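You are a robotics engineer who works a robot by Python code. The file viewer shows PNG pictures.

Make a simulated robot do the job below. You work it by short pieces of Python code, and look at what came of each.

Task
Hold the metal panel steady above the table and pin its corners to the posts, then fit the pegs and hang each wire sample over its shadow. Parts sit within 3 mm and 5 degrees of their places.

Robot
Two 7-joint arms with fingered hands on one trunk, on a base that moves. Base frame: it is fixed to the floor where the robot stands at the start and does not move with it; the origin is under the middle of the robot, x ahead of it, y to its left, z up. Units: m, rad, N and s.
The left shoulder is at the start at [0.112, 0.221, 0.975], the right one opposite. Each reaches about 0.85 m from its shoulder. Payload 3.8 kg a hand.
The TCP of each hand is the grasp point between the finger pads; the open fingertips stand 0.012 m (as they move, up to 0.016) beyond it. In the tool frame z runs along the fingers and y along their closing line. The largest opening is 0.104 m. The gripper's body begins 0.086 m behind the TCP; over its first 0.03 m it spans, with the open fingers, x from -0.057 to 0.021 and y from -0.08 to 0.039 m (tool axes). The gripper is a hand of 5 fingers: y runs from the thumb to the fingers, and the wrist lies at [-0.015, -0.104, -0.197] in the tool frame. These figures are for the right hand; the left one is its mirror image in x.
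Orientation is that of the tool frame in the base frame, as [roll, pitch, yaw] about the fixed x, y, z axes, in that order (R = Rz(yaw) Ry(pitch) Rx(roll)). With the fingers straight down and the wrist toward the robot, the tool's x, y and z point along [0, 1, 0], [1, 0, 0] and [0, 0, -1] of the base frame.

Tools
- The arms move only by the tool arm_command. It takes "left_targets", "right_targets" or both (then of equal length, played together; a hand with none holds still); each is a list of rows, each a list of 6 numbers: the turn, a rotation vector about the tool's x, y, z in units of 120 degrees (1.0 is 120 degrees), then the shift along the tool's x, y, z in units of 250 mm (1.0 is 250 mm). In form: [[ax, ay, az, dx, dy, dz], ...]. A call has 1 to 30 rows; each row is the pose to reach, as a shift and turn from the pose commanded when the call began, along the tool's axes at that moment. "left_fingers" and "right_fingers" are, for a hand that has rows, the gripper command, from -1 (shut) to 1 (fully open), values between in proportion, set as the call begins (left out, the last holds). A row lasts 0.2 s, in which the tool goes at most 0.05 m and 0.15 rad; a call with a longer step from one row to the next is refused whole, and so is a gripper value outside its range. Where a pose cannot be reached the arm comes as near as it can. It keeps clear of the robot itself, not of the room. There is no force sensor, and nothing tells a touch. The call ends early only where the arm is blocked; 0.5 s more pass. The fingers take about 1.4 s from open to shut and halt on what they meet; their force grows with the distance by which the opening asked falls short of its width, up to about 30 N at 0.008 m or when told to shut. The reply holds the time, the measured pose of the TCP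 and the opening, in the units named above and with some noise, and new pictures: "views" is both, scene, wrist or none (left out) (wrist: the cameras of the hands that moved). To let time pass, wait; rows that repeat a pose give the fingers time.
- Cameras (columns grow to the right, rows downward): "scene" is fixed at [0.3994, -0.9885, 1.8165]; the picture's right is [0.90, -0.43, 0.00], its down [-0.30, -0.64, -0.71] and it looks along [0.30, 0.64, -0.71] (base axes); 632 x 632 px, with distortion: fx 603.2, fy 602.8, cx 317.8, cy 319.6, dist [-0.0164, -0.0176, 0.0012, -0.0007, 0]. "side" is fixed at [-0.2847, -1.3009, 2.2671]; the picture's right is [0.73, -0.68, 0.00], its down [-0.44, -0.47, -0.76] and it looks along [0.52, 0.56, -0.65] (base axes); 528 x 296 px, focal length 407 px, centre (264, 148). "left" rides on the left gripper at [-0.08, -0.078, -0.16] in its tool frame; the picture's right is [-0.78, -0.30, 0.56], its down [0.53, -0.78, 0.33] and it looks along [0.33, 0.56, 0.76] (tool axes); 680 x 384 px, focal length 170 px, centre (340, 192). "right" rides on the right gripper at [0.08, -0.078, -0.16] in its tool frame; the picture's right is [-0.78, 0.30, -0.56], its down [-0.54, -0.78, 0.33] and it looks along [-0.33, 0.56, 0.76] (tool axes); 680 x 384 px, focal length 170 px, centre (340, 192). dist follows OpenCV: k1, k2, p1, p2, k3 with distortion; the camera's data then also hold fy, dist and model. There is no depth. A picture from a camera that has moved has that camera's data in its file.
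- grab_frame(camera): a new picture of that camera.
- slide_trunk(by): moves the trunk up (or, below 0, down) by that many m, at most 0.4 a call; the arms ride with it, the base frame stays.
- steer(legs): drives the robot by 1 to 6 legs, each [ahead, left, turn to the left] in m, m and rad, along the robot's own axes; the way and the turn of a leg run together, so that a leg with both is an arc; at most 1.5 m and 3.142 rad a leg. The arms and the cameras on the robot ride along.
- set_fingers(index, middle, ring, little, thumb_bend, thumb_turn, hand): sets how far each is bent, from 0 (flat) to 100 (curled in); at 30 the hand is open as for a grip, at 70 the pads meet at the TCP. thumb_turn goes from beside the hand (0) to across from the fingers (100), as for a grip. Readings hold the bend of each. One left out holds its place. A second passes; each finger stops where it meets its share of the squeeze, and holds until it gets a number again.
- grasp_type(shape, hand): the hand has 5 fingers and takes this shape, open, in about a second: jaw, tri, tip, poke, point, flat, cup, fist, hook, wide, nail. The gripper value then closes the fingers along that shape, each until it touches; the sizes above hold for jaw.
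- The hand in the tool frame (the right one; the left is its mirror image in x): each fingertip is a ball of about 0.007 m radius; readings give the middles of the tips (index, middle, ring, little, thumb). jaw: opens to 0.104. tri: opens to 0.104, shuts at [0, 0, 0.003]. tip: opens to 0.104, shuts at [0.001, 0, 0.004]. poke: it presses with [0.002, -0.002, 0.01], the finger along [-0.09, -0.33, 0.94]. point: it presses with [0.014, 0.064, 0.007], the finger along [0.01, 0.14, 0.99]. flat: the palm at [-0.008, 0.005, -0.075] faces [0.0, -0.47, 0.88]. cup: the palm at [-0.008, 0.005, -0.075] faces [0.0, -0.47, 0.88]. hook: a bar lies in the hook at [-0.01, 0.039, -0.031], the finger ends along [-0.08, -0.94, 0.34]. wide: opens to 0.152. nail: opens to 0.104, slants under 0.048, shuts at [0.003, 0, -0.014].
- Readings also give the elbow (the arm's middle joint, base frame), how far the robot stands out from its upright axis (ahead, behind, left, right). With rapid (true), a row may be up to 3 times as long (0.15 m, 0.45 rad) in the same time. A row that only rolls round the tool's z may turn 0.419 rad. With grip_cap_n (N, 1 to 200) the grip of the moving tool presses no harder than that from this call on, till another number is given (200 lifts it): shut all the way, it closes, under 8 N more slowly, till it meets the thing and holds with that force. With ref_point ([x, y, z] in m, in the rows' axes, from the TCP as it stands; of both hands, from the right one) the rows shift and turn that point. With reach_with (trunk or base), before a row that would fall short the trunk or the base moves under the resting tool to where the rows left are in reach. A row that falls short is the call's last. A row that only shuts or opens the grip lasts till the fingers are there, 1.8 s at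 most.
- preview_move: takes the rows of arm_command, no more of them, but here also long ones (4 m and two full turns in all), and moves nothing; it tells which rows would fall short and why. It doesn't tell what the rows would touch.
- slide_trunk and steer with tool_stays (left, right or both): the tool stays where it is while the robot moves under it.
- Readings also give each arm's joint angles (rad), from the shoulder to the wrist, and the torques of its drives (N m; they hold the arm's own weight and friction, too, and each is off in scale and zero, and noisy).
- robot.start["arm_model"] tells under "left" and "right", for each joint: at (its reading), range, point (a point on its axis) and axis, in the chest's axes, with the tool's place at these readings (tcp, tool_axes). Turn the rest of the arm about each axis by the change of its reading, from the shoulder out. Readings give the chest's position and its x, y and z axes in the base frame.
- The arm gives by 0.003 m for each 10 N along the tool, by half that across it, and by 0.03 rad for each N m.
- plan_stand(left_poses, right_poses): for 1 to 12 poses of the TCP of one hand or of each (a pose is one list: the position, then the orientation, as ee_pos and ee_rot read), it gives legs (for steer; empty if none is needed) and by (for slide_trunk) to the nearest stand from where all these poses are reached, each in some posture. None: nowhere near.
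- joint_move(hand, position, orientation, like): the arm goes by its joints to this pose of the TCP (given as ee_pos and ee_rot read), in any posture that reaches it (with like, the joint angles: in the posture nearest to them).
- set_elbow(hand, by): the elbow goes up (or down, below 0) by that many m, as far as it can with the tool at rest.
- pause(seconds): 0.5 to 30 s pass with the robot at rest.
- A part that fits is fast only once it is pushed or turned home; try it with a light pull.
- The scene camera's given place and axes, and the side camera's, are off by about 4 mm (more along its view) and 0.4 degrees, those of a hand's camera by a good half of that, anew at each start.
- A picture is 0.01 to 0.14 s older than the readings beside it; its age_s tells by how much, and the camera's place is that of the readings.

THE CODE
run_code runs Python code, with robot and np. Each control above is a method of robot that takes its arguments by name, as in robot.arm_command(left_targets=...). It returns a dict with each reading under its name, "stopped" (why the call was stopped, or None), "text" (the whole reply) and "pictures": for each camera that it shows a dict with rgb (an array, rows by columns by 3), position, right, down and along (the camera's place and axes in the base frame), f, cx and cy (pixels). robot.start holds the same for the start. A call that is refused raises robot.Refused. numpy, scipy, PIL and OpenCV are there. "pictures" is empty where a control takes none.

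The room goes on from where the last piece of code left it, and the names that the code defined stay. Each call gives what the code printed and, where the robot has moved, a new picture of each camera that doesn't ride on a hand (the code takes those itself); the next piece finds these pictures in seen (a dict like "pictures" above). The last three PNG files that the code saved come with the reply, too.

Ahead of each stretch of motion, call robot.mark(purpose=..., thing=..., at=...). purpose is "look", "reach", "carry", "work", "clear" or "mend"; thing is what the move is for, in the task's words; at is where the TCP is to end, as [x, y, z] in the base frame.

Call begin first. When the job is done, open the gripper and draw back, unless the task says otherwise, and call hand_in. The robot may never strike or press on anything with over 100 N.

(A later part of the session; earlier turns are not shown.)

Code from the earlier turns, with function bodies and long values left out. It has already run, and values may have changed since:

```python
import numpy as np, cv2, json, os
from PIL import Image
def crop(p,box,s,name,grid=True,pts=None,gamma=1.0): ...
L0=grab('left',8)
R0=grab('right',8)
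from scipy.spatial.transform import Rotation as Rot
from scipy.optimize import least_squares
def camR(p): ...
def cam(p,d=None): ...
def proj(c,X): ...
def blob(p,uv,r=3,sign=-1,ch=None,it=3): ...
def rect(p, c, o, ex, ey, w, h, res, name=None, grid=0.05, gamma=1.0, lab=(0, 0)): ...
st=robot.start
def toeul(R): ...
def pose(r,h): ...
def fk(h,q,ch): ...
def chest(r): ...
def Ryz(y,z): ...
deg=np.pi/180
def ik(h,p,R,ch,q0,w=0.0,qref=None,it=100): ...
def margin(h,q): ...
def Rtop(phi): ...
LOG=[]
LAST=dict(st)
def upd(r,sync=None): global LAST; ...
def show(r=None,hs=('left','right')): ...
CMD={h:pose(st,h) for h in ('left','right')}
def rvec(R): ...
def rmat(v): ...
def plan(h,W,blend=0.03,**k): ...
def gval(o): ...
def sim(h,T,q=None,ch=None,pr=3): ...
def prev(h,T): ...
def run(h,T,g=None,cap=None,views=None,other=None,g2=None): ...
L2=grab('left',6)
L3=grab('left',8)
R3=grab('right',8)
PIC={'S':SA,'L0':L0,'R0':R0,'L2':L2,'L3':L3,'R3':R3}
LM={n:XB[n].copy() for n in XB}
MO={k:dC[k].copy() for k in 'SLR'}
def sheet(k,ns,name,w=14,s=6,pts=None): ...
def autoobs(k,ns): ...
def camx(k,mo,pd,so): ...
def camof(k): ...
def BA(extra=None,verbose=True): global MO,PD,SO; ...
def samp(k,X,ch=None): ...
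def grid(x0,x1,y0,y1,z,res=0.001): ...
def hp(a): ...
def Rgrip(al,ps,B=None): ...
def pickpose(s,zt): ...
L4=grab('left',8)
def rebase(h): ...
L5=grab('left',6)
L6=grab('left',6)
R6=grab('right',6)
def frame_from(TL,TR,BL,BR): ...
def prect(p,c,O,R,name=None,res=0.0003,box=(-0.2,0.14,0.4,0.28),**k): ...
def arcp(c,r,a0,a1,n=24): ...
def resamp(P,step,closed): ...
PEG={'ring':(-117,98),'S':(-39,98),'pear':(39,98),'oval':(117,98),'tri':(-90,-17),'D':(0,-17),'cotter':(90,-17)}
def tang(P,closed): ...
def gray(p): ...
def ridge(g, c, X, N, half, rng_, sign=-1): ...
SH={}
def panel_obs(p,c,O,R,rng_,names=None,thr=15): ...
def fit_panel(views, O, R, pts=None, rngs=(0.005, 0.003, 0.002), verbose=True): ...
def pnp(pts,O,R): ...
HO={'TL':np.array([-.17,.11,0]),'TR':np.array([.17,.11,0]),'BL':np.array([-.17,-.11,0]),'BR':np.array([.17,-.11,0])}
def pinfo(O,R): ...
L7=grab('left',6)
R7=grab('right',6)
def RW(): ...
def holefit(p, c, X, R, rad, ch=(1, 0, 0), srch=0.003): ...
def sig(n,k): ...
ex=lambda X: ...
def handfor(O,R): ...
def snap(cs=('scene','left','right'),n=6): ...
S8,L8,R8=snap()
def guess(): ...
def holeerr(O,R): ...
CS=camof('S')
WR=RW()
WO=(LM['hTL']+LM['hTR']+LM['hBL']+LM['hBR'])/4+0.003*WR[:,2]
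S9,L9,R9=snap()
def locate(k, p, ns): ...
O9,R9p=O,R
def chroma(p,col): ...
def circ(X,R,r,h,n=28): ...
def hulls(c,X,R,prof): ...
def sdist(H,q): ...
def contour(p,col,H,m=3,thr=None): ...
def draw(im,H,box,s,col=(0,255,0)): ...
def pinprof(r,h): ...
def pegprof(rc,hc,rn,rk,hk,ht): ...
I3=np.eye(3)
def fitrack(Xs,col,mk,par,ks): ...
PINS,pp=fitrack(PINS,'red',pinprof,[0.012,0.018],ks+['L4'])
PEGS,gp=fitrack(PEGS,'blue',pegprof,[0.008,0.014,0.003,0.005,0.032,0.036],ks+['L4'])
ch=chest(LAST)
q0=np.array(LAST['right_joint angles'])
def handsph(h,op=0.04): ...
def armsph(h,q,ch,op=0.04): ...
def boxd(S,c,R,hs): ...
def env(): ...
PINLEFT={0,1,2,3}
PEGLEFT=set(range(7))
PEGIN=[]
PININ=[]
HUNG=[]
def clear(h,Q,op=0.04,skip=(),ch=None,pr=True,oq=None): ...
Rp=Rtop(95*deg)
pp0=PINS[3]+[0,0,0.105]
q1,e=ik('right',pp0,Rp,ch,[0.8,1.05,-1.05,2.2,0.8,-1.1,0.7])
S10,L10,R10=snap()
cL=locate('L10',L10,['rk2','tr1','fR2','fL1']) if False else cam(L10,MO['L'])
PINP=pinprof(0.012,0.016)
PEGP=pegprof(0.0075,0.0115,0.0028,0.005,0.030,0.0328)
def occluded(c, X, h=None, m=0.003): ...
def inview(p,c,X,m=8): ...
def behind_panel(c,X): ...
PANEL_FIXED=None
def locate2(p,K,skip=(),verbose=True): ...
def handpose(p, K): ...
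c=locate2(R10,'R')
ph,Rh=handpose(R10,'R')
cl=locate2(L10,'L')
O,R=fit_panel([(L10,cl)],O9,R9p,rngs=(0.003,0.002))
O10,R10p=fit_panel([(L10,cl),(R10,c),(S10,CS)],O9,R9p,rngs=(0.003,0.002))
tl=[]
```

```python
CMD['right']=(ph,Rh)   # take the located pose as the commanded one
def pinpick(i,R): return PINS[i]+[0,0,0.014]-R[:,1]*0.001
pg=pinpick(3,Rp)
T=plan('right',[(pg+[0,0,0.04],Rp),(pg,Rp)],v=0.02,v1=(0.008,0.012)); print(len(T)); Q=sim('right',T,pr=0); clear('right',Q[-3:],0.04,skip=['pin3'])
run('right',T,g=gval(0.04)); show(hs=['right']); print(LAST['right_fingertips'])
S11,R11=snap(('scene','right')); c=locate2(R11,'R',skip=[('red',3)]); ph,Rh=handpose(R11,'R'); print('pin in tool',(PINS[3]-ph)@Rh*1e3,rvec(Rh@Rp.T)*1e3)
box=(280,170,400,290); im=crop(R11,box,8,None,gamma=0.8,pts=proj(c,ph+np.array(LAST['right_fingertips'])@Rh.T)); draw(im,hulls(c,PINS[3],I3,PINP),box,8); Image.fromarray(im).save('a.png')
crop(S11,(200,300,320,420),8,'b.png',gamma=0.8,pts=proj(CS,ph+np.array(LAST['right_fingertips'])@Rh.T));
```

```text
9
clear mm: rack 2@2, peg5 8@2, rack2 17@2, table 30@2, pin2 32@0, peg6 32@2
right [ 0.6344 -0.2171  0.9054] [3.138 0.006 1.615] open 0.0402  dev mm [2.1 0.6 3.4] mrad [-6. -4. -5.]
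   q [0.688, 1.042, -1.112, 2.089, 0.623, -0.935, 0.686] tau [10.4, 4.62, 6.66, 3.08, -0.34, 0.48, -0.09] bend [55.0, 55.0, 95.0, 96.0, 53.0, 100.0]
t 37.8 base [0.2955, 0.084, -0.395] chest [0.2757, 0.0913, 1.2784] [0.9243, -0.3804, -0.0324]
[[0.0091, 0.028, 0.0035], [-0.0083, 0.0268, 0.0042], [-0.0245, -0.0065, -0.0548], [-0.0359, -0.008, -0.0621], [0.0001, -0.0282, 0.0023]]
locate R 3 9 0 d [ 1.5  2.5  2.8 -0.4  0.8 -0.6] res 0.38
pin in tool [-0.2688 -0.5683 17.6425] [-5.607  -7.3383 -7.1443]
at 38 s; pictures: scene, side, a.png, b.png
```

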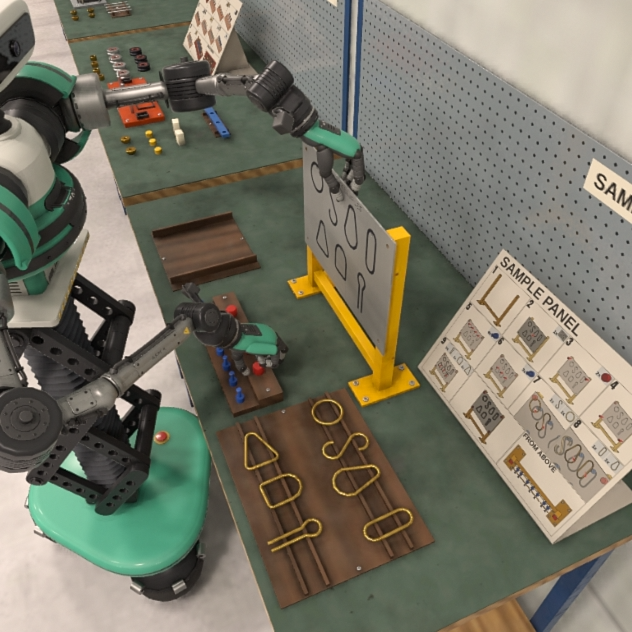

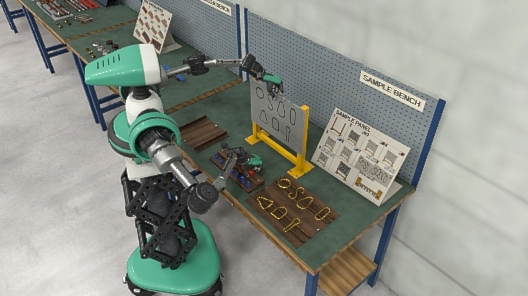

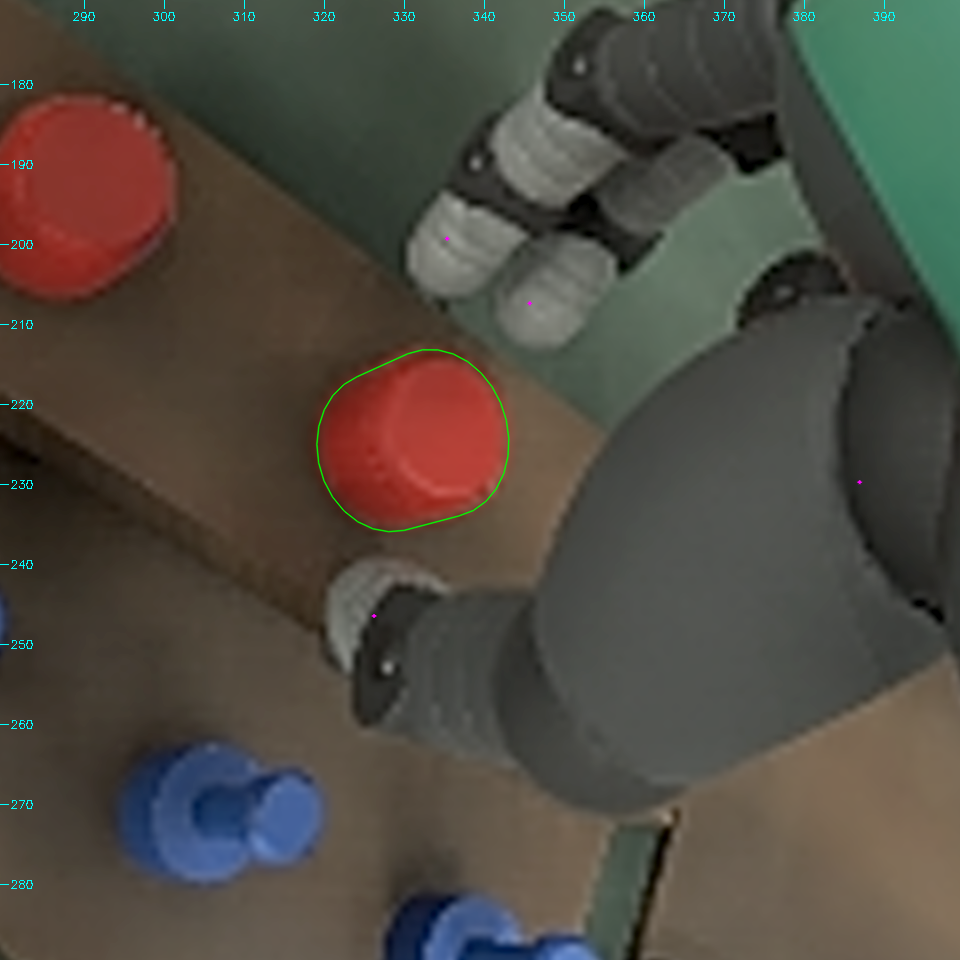

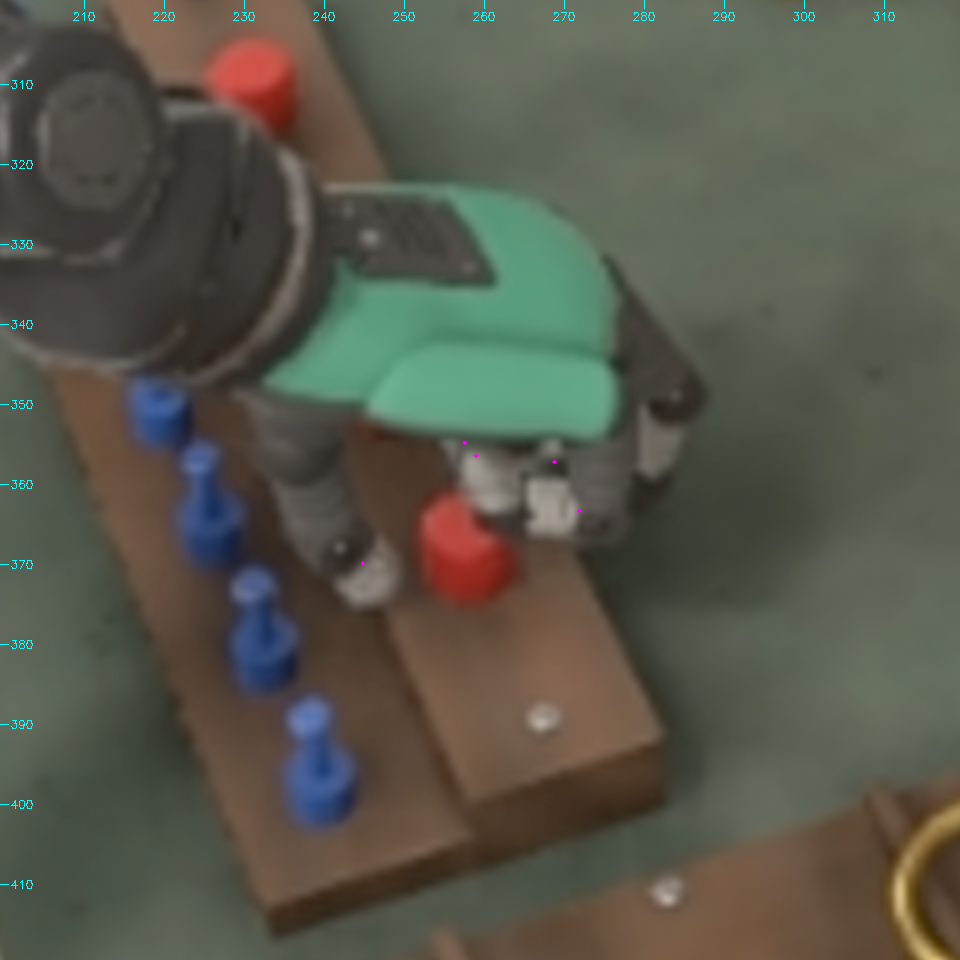

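```python
def nudge(h,dp,dr=None,n=2,g=None,cap=None,about=None):
    p,R=CMD[h]; dR=rmat(dr) if dr is not None else I3; p2=p+np.array(dp)
    if about is not None: p2=p2+(dR-I3)@(p-about)
    T=[(p+(p2-p)*t,rmat(np.array(dr)*t)@R if dr is not None else R) for t in np.arange(1,n+1)/n]
    return run(h,T,g=g,cap=cap)
e=pg-ph; print(e*1e3)
nudge('right',e,rvec(Rp@Rh.T),n=2); show(hs=['right'])
S11,R11=snap(('scene','right')); c=locate2(R11,'R',skip=[('red',3)]); ph,Rh=handpose(R11,'R'); pt=(PINS[3]-ph)@Rh*1e3; print('pin in tool',pt,rvec(Rh@Rp.T)*1e3)
if abs(pt[2]-14)<1.6 and abs(pt[0])<1.5:
    run('right',[CMD['right']],g=-1); show(hs=['right']); print(LAST['right_fingertips'])
    S11,R11=snap(('scene','right')); c=locate2(R11,'R',skip=[('red',3)]); ph,Rh=handpose(R11,'R'); print('pin in tool',(PINS[3]-ph)@Rh*1e3,rvec(Rh@Rp.T)*1e3)
box=(280,170,400,290); im=crop(R11,box,8,None,gamma=0.8,pts=proj(c,ph+np.array(LAST['right_fingertips'])@Rh.T)); draw(im,hulls(c,PINS[3],I3,PINP),box,8); Image.fromarray(im).save('a.png')
```

```text
[-1.4261 -0.4412 -3.6442]
right [ 0.6321 -0.2169  0.8993] [-3.135  0.002  1.622] open 0.0402  dev mm [1.2 1.2 0.9] mrad [-8. -1. -5.]
   q [0.686, 1.038, -1.117, 2.075, 0.635, -0.925, 0.668] tau [9.82, 3.98, 6.63, 3.04, -0.45, 0.59, -0.02] bend [55.0, 55.0, 95.0, 96.0, 53.0, 100.0]
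t 38.5 base [0.2955, 0.0839, -0.395] chest [0.2756, 0.0911, 1.2784] [0.9242, -0.3804, -0.0324]
locate R 3 9 0 d [ 0.4  3.5  0.8 -1.6  1.  -1.8] res 0.38
pin in tool [-1.5597  3.1375 11.7838] [-4.37    3.9238  0.322 ]
at 39 s; pictures: scene, side, a.png
```

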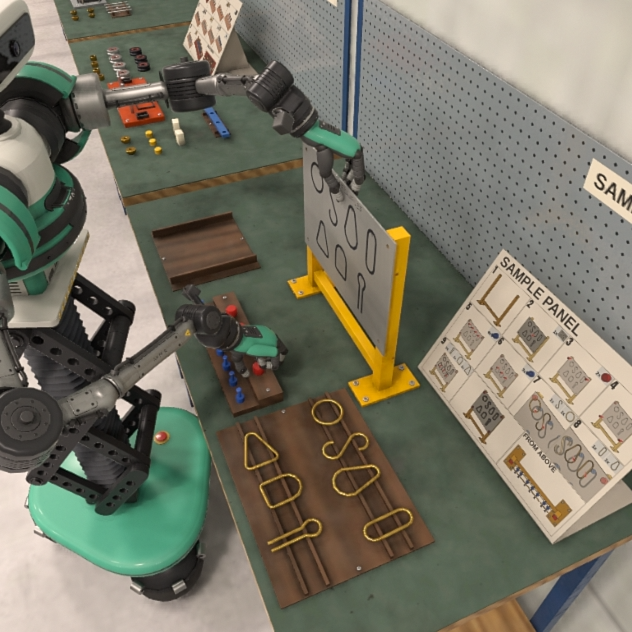

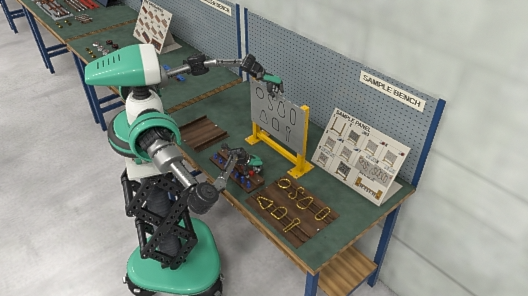

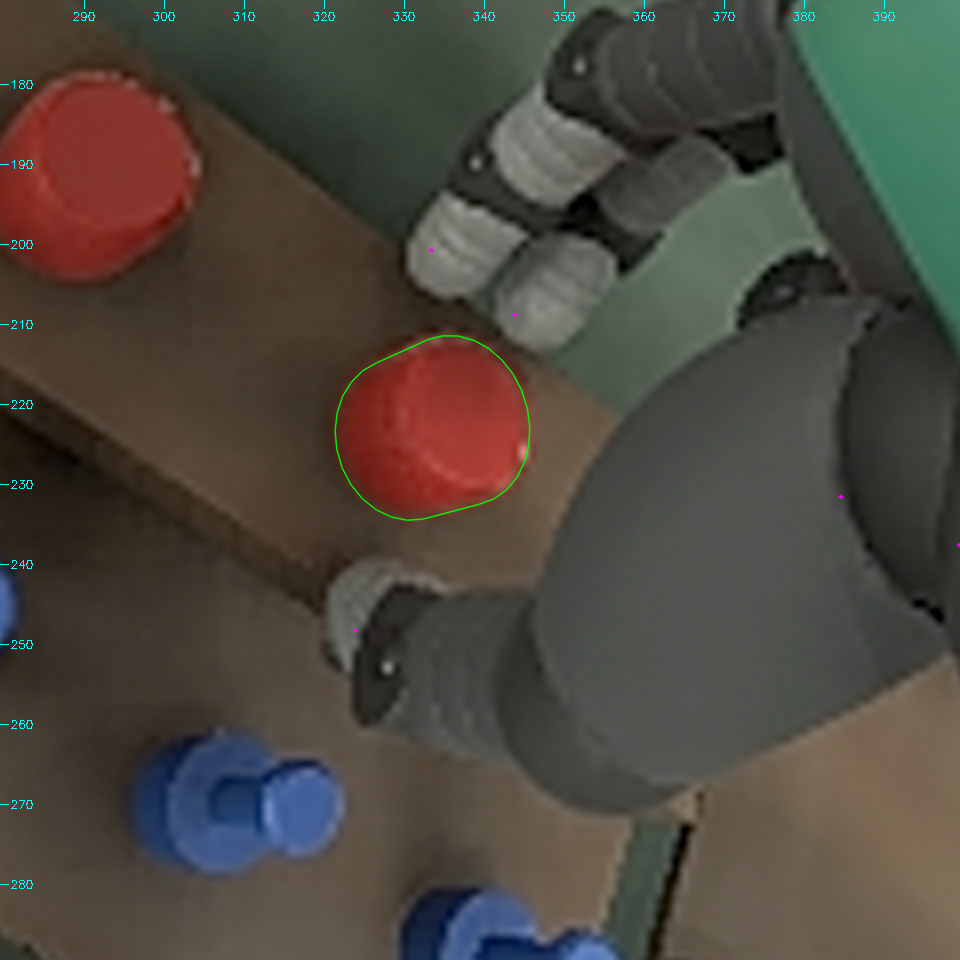

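```python
L0['st']=st; R0['st']=st; R7['st']=L7['st']; R6['st']=L6['st']
MT={}
for K,h,ps in (('L','left',[L0,L2,L3,L4,L5,L6,L7,L8,L9,L10]),('R','right',[R0,R3,R6,R7,R8,R9,R10,R11])):
    ts=[];rs=[]
    for p in ps:
        ph_,Rh_=pose(p['st'],h); ts.append((p['position']-ph_)@Rh_); rs.append(Rh_.T@camR(p))
    Rm=Rot.from_matrix(np.array(rs)).mean().as_matrix(); print(K,np.round(np.array(ts)*1e3,1),np.round([rvec(r@Rm.T)*1e3 for r in rs],1),Rm.T); MT[K]=(np.mean(ts,0),Rm)
for p in (R10,R11):
    print(fk('right',p['st']['right_joint angles'],chest(p['st']))[0],p['st']['right_ee_pos'])
print([ (l['clock'],l['chest position']) for l in LOG[-9:]])
```

```text
L [[ -81.8  -78.1 -159.1]
 [ -81.4  -78.6 -159.3]
 [ -81.3  -79.1 -161.6]
 [ -81.6  -79.8 -159.9]
 [ -82.5  -78.1 -159.7]
 [ -81.3  -77.3 -161.2]
 [ -80.2  -77.6 -159.1]
 [ -79.8  -78.3 -159.4]
 [ -81.1  -78.7 -159.5]
 [ -80.7  -77.5 -158.7]] [[-2.7  0.3 -0.1]
 [-0.4  1.7 -0.8]
 [ 2.  -0.9  0.3]
 [ 0.8  0.8  0.9]
 [-0.5 -0.1  2. ]
 [ 1.9 -0.1 -1. ]
 [-0.3 -0.1 -1.5]
 [ 0.9 -0.7  1.1]
 [ 0.   0.6 -0.7]
 [-1.8 -1.4 -0.2]] [[-0.7764 -0.2961  0.5564]
 [ 0.5347 -0.7767  0.3328]
 [ 0.3336  0.5559  0.7614]]
R [[  80.9  -77.3 -161.1]
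 [  82.   -78.4 -161.1]
 [  81.2  -77.6 -159.5]
 [  81.6  -76.7 -158.9]
 [  80.7  -78.2 -160.6]
 [  81.7  -76.5 -162.1]
 [  81.9  -77.6 -160.7]
 [  79.1  -76.2 -160.3]] [[-0.2  0.1 -0.9]
 [ 0.9  2.1 -2.8]
 [ 0.9 -0.5  1.1]
 [ 1.3 -0.6  1. ]
 [-0.5 -0.4  0.2]
 [ 1.6 -0.9 -0.7]
 [-3.1 -0.3  2.8]
 [-1.   0.5 -0.7]] [[-0.7768  0.2949 -0.5564]
 [-0.5336 -0.7774  0.3331]
 [-0.3343  0.5557  0.7612]]
[ 0.6329 -0.2182  0.9928] [0.6341, -0.2182, 0.9916]
[ 0.6321 -0.2176  0.9   ] [0.6321, -0.2169, 0.8993]
[(16.2, [0.2764, 0.0911, 1.2786]), (18.5, [0.2762, 0.0931, 1.2799]), (23.0, [0.2767, 0.0931, 1.2799]), (28.2, [0.2772, 0.0908, 1.2775]), (30.1, [0.2754, 0.0914, 1.2781]), (31.0, [0.2757, 0.0914, 1.2781]), (35.0, [0.2756, 0.0913, 1.2785]), (37.8, [0.2757, 0.0913, 1.2784]), (38.5, [0.2756, 0.0911, 1.2784])]
at 39 s; pictures: none, as the robot has not moved
```

```python
Rm_=Rot.from_matrix([MT['R'][1],np.diag([-1,1,1.])@MT['L'][1]@np.diag([-1,1,1.])]).mean().as_matrix()
MT['R']=(np.array([0.0811,-0.0778,-0.1602]),Rm_); MT['L']=(np.array([-0.0811,-0.0778,-0.1602]),np.diag([-1,1,1.])@Rm_@np.diag([-1,1,1.]))
def mount(K): t,R=MT[K]; return t+R@MO[K][3:],R@rmat(MO[K][:3])
def handpose(p,K):
    t,R=mount(K); c=p['c']; Rh=c['R']@R.T; return c['t']-Rh@t,Rh
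def camfromhand(p,K,ph,Rh):
    t,R=mount(K); c=cam(p); c['t']=ph+Rh@t; c['R']=Rh@R; return c
def chestavg():
    Ls=LOG[-6:]; P=np.array([l['chest position'] for l in Ls]); ok=np.linalg.norm(P-P[-1],axis=1)<0.0015
    return P[ok].mean(0),Rot.from_matrix([chest(l)[1] for l,o in zip(Ls,ok) if o]).mean().as_matrix()
def fused(h,p=None):
    # mean of the reading, the joint model and (if given) the camera's reported place
    a=[pose(LAST,h),fk(h,LAST[h+'_joint angles'],chestavg())[:2]]
    if p is not None:
        t,R=MT[h[0].upper()]; Rh=camR(p)@R.T; a.append((p['position']-a[0][1]@t,Rh))
    return np.mean([x[0] for x in a],0),Rot.from_matrix([x[1] for x in a]).mean().as_matrix()
ph,Rh=handpose(R11,'R'); print('visual',ph,'pin in tool',(PINS[3]-ph)@Rh*1e3,rvec(Rh@Rp.T)*1e3)
p_,R_=fused('right',R11); print('fused',p_,'pin in tool',(PINS[3]-p_)@R_*1e3,rvec(R_@Rp.T)*1e3)
print(proj(R11['c'],ph+np.array(LAST['right_fingertips'])@Rh.T))
```

```text
visual [ 0.632  -0.218   0.8999] pin in tool [ 0.3314  1.3391 11.8925] [-3.8295  2.8353  0.2877]
fused [ 0.6327 -0.2177  0.8995] pin in tool [ 0.0614  0.6699 11.5135] [-2.391   5.7219  2.1964]
[[335.1716 200.357 ]
 [345.4806 208.3967]
 [386.4379 230.8346]
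 [401.109  236.8153]
 [326.0674 247.4799]]
at 39 s; pictures: none, as the robot has not moved
```

```python
p,R=CMD['right']; run('right',[(p+[0,0,0.002],R)]*2,g=-1); show(hs=['right']); print(LAST['right_fingertips'])
R12=snap(['right'])[0]; c=locate2(R12,'R',skip=[('red',3)]); ph,Rh=handpose(R12,'R'); print('pin in tool',(PINS[3]-ph)@Rh*1e3,rvec(Rh@Rp.T)*1e3)
box=(290,180,380,270); im=crop(R12,box,10,None,gamma=0.8,pts=proj(c,ph+np.array(LAST['right_fingertips'])@Rh.T)); draw(im,hulls(c,PINS[3],I3,PINP),box,10); Image.fromarray(im).save('a.png')
```

```text
right [ 0.633  -0.2174  0.9028] [-3.136  0.002  1.62 ] open 0.0284  dev mm [2.1 0.7 2.4] mrad [-8. -2. -7.]
   q [0.688, 1.042, -1.114, 2.08, 0.641, -0.929, 0.668] tau [10.24, 4.0, 6.58, 3.0, -0.4, 0.54, -0.06] bend [56.0, 62.0, 95.0, 96.0, 58.0, 100.0]
t 39.4 base [0.2955, 0.084, -0.395] chest [0.2757, 0.0911, 1.2784] [0.9243, -0.3804, -0.0325]
[[0.0094, 0.0244, 0.0038], [-0.0081, 0.0169, 0.0034], [-0.0245, -0.0065, -0.0548], [-0.0359, -0.008, -0.0621], [0.0003, -0.0219, 0.0034]]
locate R 3 10 0 d [ 0.9  4.1  1.8 -0.4  1.5 -1.6] res 0.39
pin in tool [ 0.498   1.1577 14.0021] [-4.6433  2.0246  0.0169]
at 40 s; pictures: scene, side, a.png
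```

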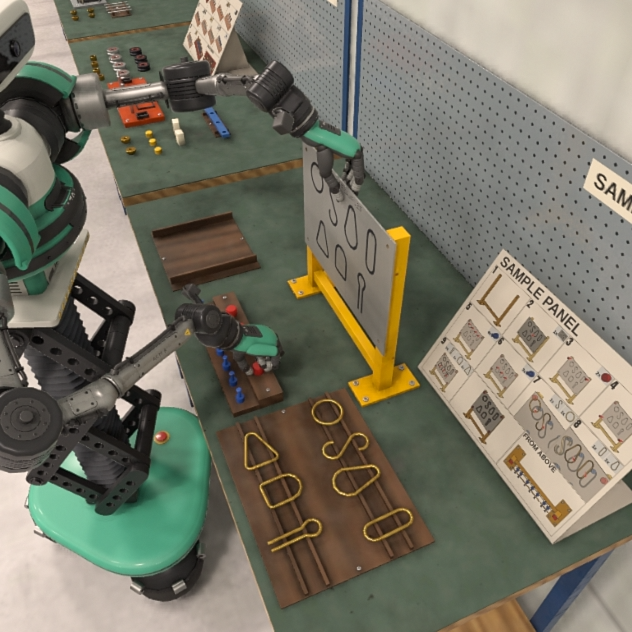

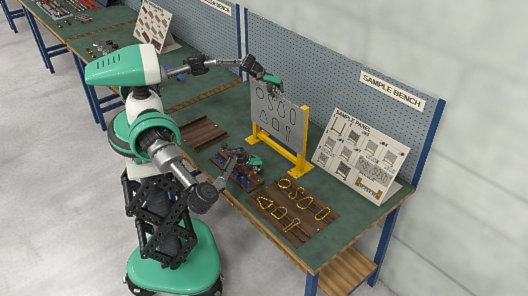

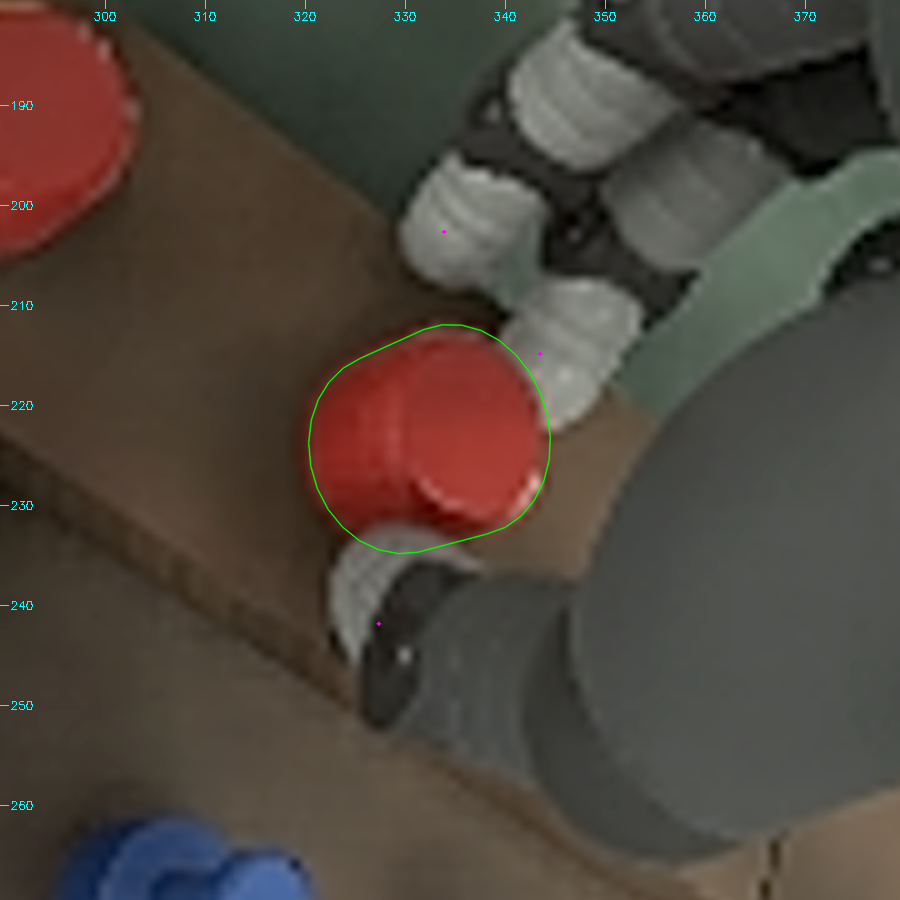

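```python
R12=snap(['right'])[0]; c=locate2(R12,'R',skip=[('red',3)]); ph,Rh=handpose(R12,'R'); print('pin in tool',(PINS[3]-ph)@Rh*1e3,rvec(Rh@Rp.T)*1e3)
box=(290,180,380,270); im=crop(R12,box,10,None,gamma=0.8); draw(im,hulls(c,PINS[3],I3,PINP),box,10); Image.fromarray(im).save('a.png')
```

```text
locate R 3 10 0 d [ 0.9  4.1  1.7 -0.4  1.5 -1.6] res 0.37
pin in tool [ 0.4954  1.1418 14.0049] [-4.6613  2.0612  0.0691]
at 40 s; pictures: a.png
```

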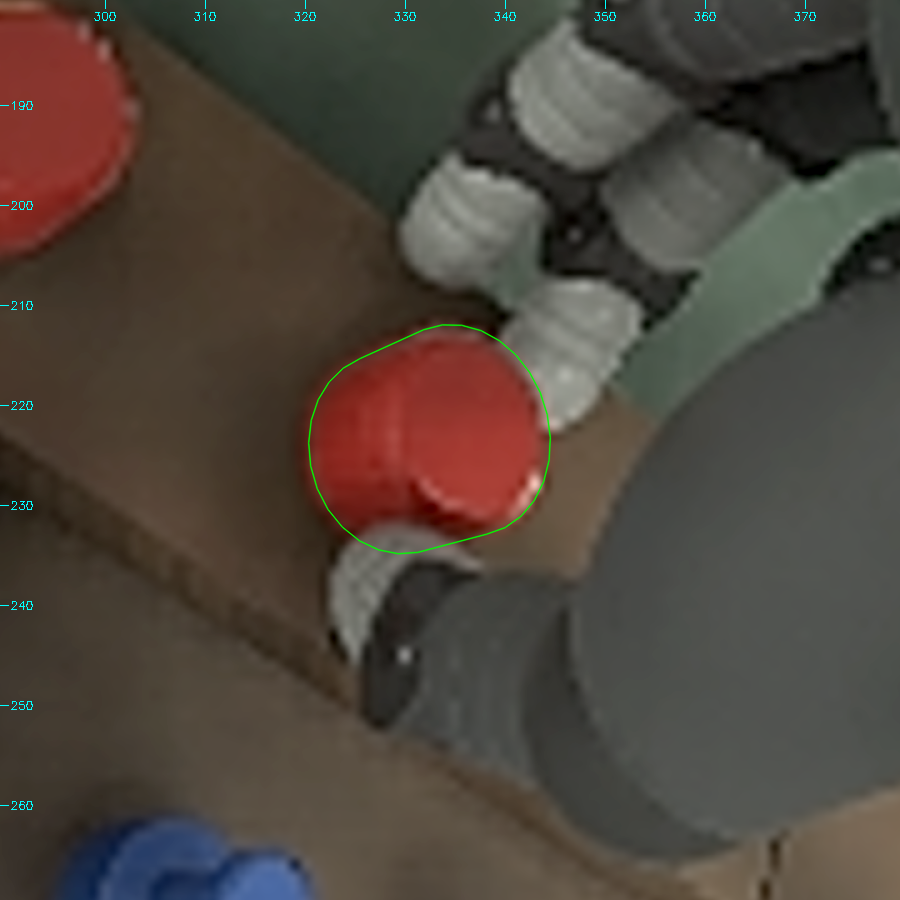

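```python
run('right',[CMD['right']],g=-1); show(hs=['right']); print(LAST['right_fingertips'])
R12=snap(['right'])[0]; c=locate2(R12,'R',skip=[('red',3)]); ph,Rh=handpose(R12,'R'); print('pin in tool',(PINS[3]-ph)@Rh*1e3,rvec(Rh@Rp.T)*1e3)
box=(290,180,380,270); im=crop(R12,box,10,None,gamma=0.8,pts=proj(c,ph+np.array(LAST['right_fingertips'])@Rh.T)); draw(im,hulls(c,PINS[3],I3,PINP),box,10); Image.fromarray(im).save('a.png')
```

```text
right [ 0.6327 -0.2177  0.9028] [-3.134  0.003  1.621] open 0.0189  dev mm [1.8 0.4 2.4] mrad [-9.  0. -6.]
   q [0.688, 1.042, -1.114, 2.08, 0.641, -0.929, 0.667] tau [9.81, 4.05, 6.68, 3.36, -0.28, 0.84, 0.02] bend [62.0, 67.0, 97.0, 99.0, 63.0, 100.0]
t 40.3 base [0.2955, 0.0839, -0.395] chest [0.2759, 0.0911, 1.2784] [0.9242, -0.3804, -0.0327]
[[0.0078, 0.0191, 0.0026], [-0.01, 0.0112, 0.0035], [-0.0248, -0.0068, -0.0583], [-0.0363, -0.0077, -0.0653], [0.0006, -0.014, 0.0021]]
locate R 3 10 0 d [ 0.7  3.9  1.5 -0.3  1.5 -1.5] res 0.38
pin in tool [ 0.75    1.3996 13.9615] [-5.1379  3.0424  0.4005]
at 40 s; pictures: scene, side, a.png
```

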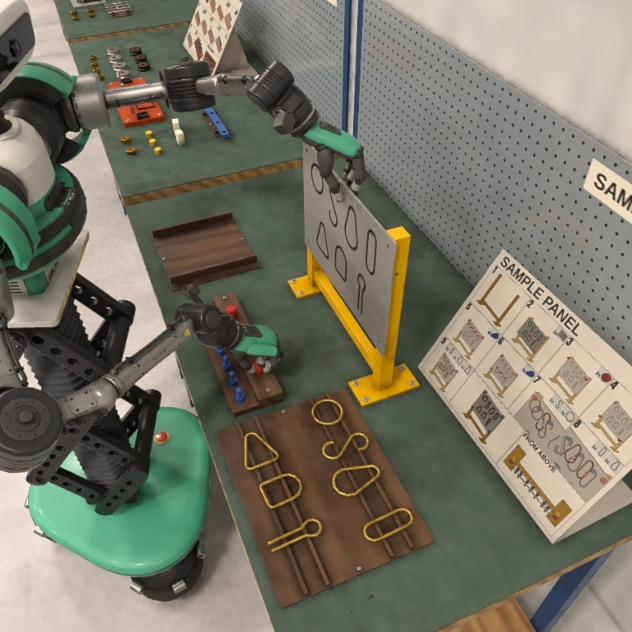

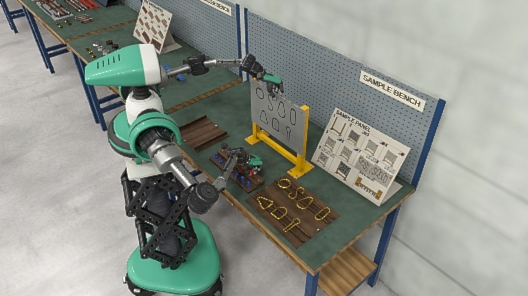

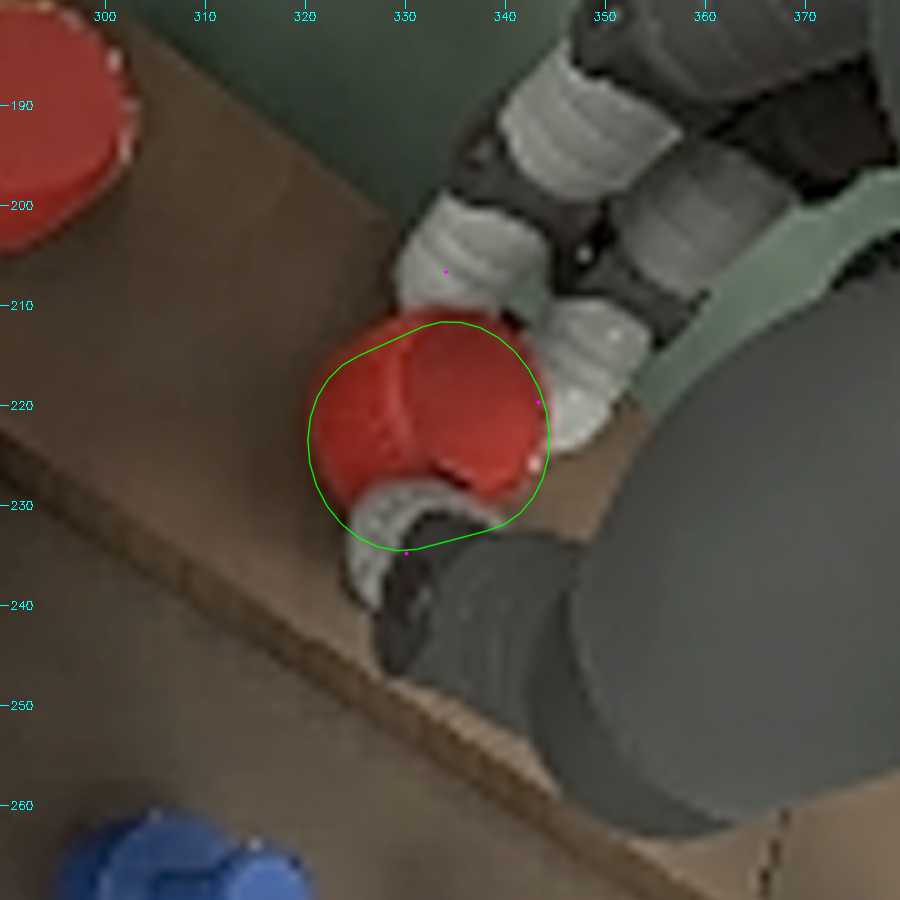

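```python
def Rins(phi): return Ryz(WR[:,0]*np.cos(phi)+WR[:,1]*np.sin(phi),-WR[:,2])
def quality(h,T,Q,label='',q0=None):
    Q=np.array(Q); q0=np.array(LAST[h+'_joint angles']) if q0 is None else q0; d=np.abs(np.diff(np.r_[[q0],Q],axis=0))
    e=max(np.linalg.norm(fk(h,q,chest(LAST))[0]-t[0]) for q,t in zip(Q,T))
    print(label,'n',len(T),'end',np.round(Q[-1],2),'margin %.2f maxdq %.2f travel %.1f min|j6| %.2f err %.4f'%(min(margin(h,q) for q in Q),d.max(),d.sum(),np.abs(Q[:,5]).min(),e),'elbow',np.round(fk(h,Q[-1],chest(LAST))[2][3],2))
def jpath(h,qa,qb,n=10): ch=chest(LAST); return [fk(h,qa+(qb-qa)*t,ch)[:2] for t in np.linspace(0,1,n+1)[1:]]
PINLEFT={0,1,2}
p,R=CMD['right']; up=(p+[0,0,0.045],R); hole=WO+WR@HO['TR']
for a in (30,45,60,75,90,110):
    Ri=Rins(a*deg); pre=hole+WR[:,2]*0.062
    T=plan('right',[up,(pre+WR[:,2]*0.02-[0,0,0.02],Ri),(pre,Ri)],blend=[0.015,0.02],v0=(0.012,0.02)); Q=sim('right',T,pr=0); quality('right',T,Q,str(a)); clear('right',Q[3:],0.02)
```

```text
30 n 21 end [ 0.31  0.49 -0.36  2.   -0.92 -0.75  2.36] margin 0.26 maxdq 0.20 travel 7.4 min|j6| 0.56 err 0.0000 elbow [ 0.27 -0.28  1.03]
clear mm: peg5 32@0, rack 37@0, pin2 41@0, peg6 46@0, peg4 50@0, panel 50@17
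45 n 20 end [ 0.26  0.45 -0.29  1.95 -1.19 -0.54  2.37] margin 0.26 maxdq 0.21 travel 7.9 min|j6| 0.52 err 0.0000 elbow [ 0.26 -0.27  1.02]
clear mm: peg5 32@0, rack 37@0, pin2 41@0, peg6 47@0, peg4 50@0, panel 50@16
60 n 19 end [ 0.22  0.33 -0.15  1.89 -1.69 -0.27  2.57] margin 0.26 maxdq 0.31 travel 9.2 min|j6| 0.27 err 0.0000 elbow [ 0.27 -0.24  1.01]
clear mm: peg5 33@0, rack 39@0, pin2 42@0, peg6 47@0, panel 50@15, peg4 50@0
75 n 19 end [ 0.25 -0.12  0.21  1.84 -1.2   0.4   1.56] margin 0.26 maxdq 0.41 travel 10.7 min|j6| 0.00 err 0.0000 elbow [ 0.32 -0.13  1.  ]
clear mm: belly -9@13, peg5 32@0, rack 37@0, pin2 41@0, peg6 46@0, peg4 49@0
90 n 19 end [ 0.27 -0.    0.2   1.78 -1.1   0.52  1.34] margin 0.26 maxdq 0.40 travel 10.3 min|j6| 0.07 err 0.0000 elbow [ 0.32 -0.17  1.  ]
clear mm: belly 14@13, peg5 31@0, rack 36@0, pin2 40@0, peg6 46@0, peg4 49@0
110 n 19 end [ 0.31  0.21  0.13  1.72 -0.97  0.63  1.09] margin 0.25 maxdq 0.28 travel 9.7 min|j6| 0.10 err 0.0000 elbow [ 0.3  -0.23  1.01]
clear mm: peg5 32@0, rack 36@0, pin2 40@0, peg6 46@0, belly 46@13, peg4 49@0
at 40 s; pictures: none, as the robot has not moved
```

```python
Ri=Rins(42*deg); pre=hole+WR[:,2]*0.052-Ri@[0.002,0.002,0]
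T=plan('right',[up,(pre+WR[:,2]*0.025-[0,0,0.02],Ri),(pre,Ri)],blend=[0.015,0.02],v0=(0.012,0.02),v1=(0.012,0.005)); Q=sim('right',T,pr=0); quality('right',T,Q)
robot.mark(purpose='carry',thing='pin',at=[float(x) for x in hole+WR[:,2]*0.014])
run('right',T); show(); print(LAST['right_fingertips'])
S13,L13,R13=snap()
crop(R13,(270,160,400,290),8,'a.png',gamma=0.8); crop(L13,(410,50,540,180),8,'b.png',gamma=0.8); crop(S13,(335,205,415,285),13,'c.png',gamma=0.8);
```

```text
n 21 end [ 0.28  0.4  -0.29  1.92 -1.16 -0.54  2.35] margin 0.27 maxdq 0.21 travel 7.9 min|j6| 0.52 err 0.0000 elbow [ 0.28 -0.26  1.02]
left [ 0.8364 -0.17    1.2157] [3.066 0.119 1.164] open 0.0007  dev mm [-0.2 -0.2  1. ] mrad [-3. -1.  4.]
   q [1.627, 0.271, -1.234, 1.363, 0.949, -1.447, 1.052] tau [21.38, 1.21, 10.02, 0.76, -2.09, 1.29, 0.12] bend [69.0, 71.0, 73.0, 71.0, 72.0, 100.0]
right [ 0.7796 -0.3383  1.2205] [ 1.573 -0.836  1.523] open 0.0107  dev mm [0.7 0.4 3.2] mrad [-2.  2. -6.]
   q [0.311, 0.454, -0.337, 1.922, -1.129, -0.597, 2.367] tau [11.9, 2.59, 3.8, 5.34, -0.72, 0.16, -0.1] bend [60.0, 74.0, 100.0, 100.0, 65.0, 100.0]
t 45.0 base [0.2955, 0.084, -0.395] chest [0.2758, 0.0912, 1.2779] [0.9243, -0.3804, -0.0327]
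[[0.0089, 0.0203, 0.0039], [-0.0105, -0.0033, -0.0005], [-0.0251, -0.0043, -0.0656], [-0.0371, -0.0053, -0.0712], [0.0, -0.0096, 0.0014]]
at 45 s; pictures: scene, side, a.png, b.png, c.png
```

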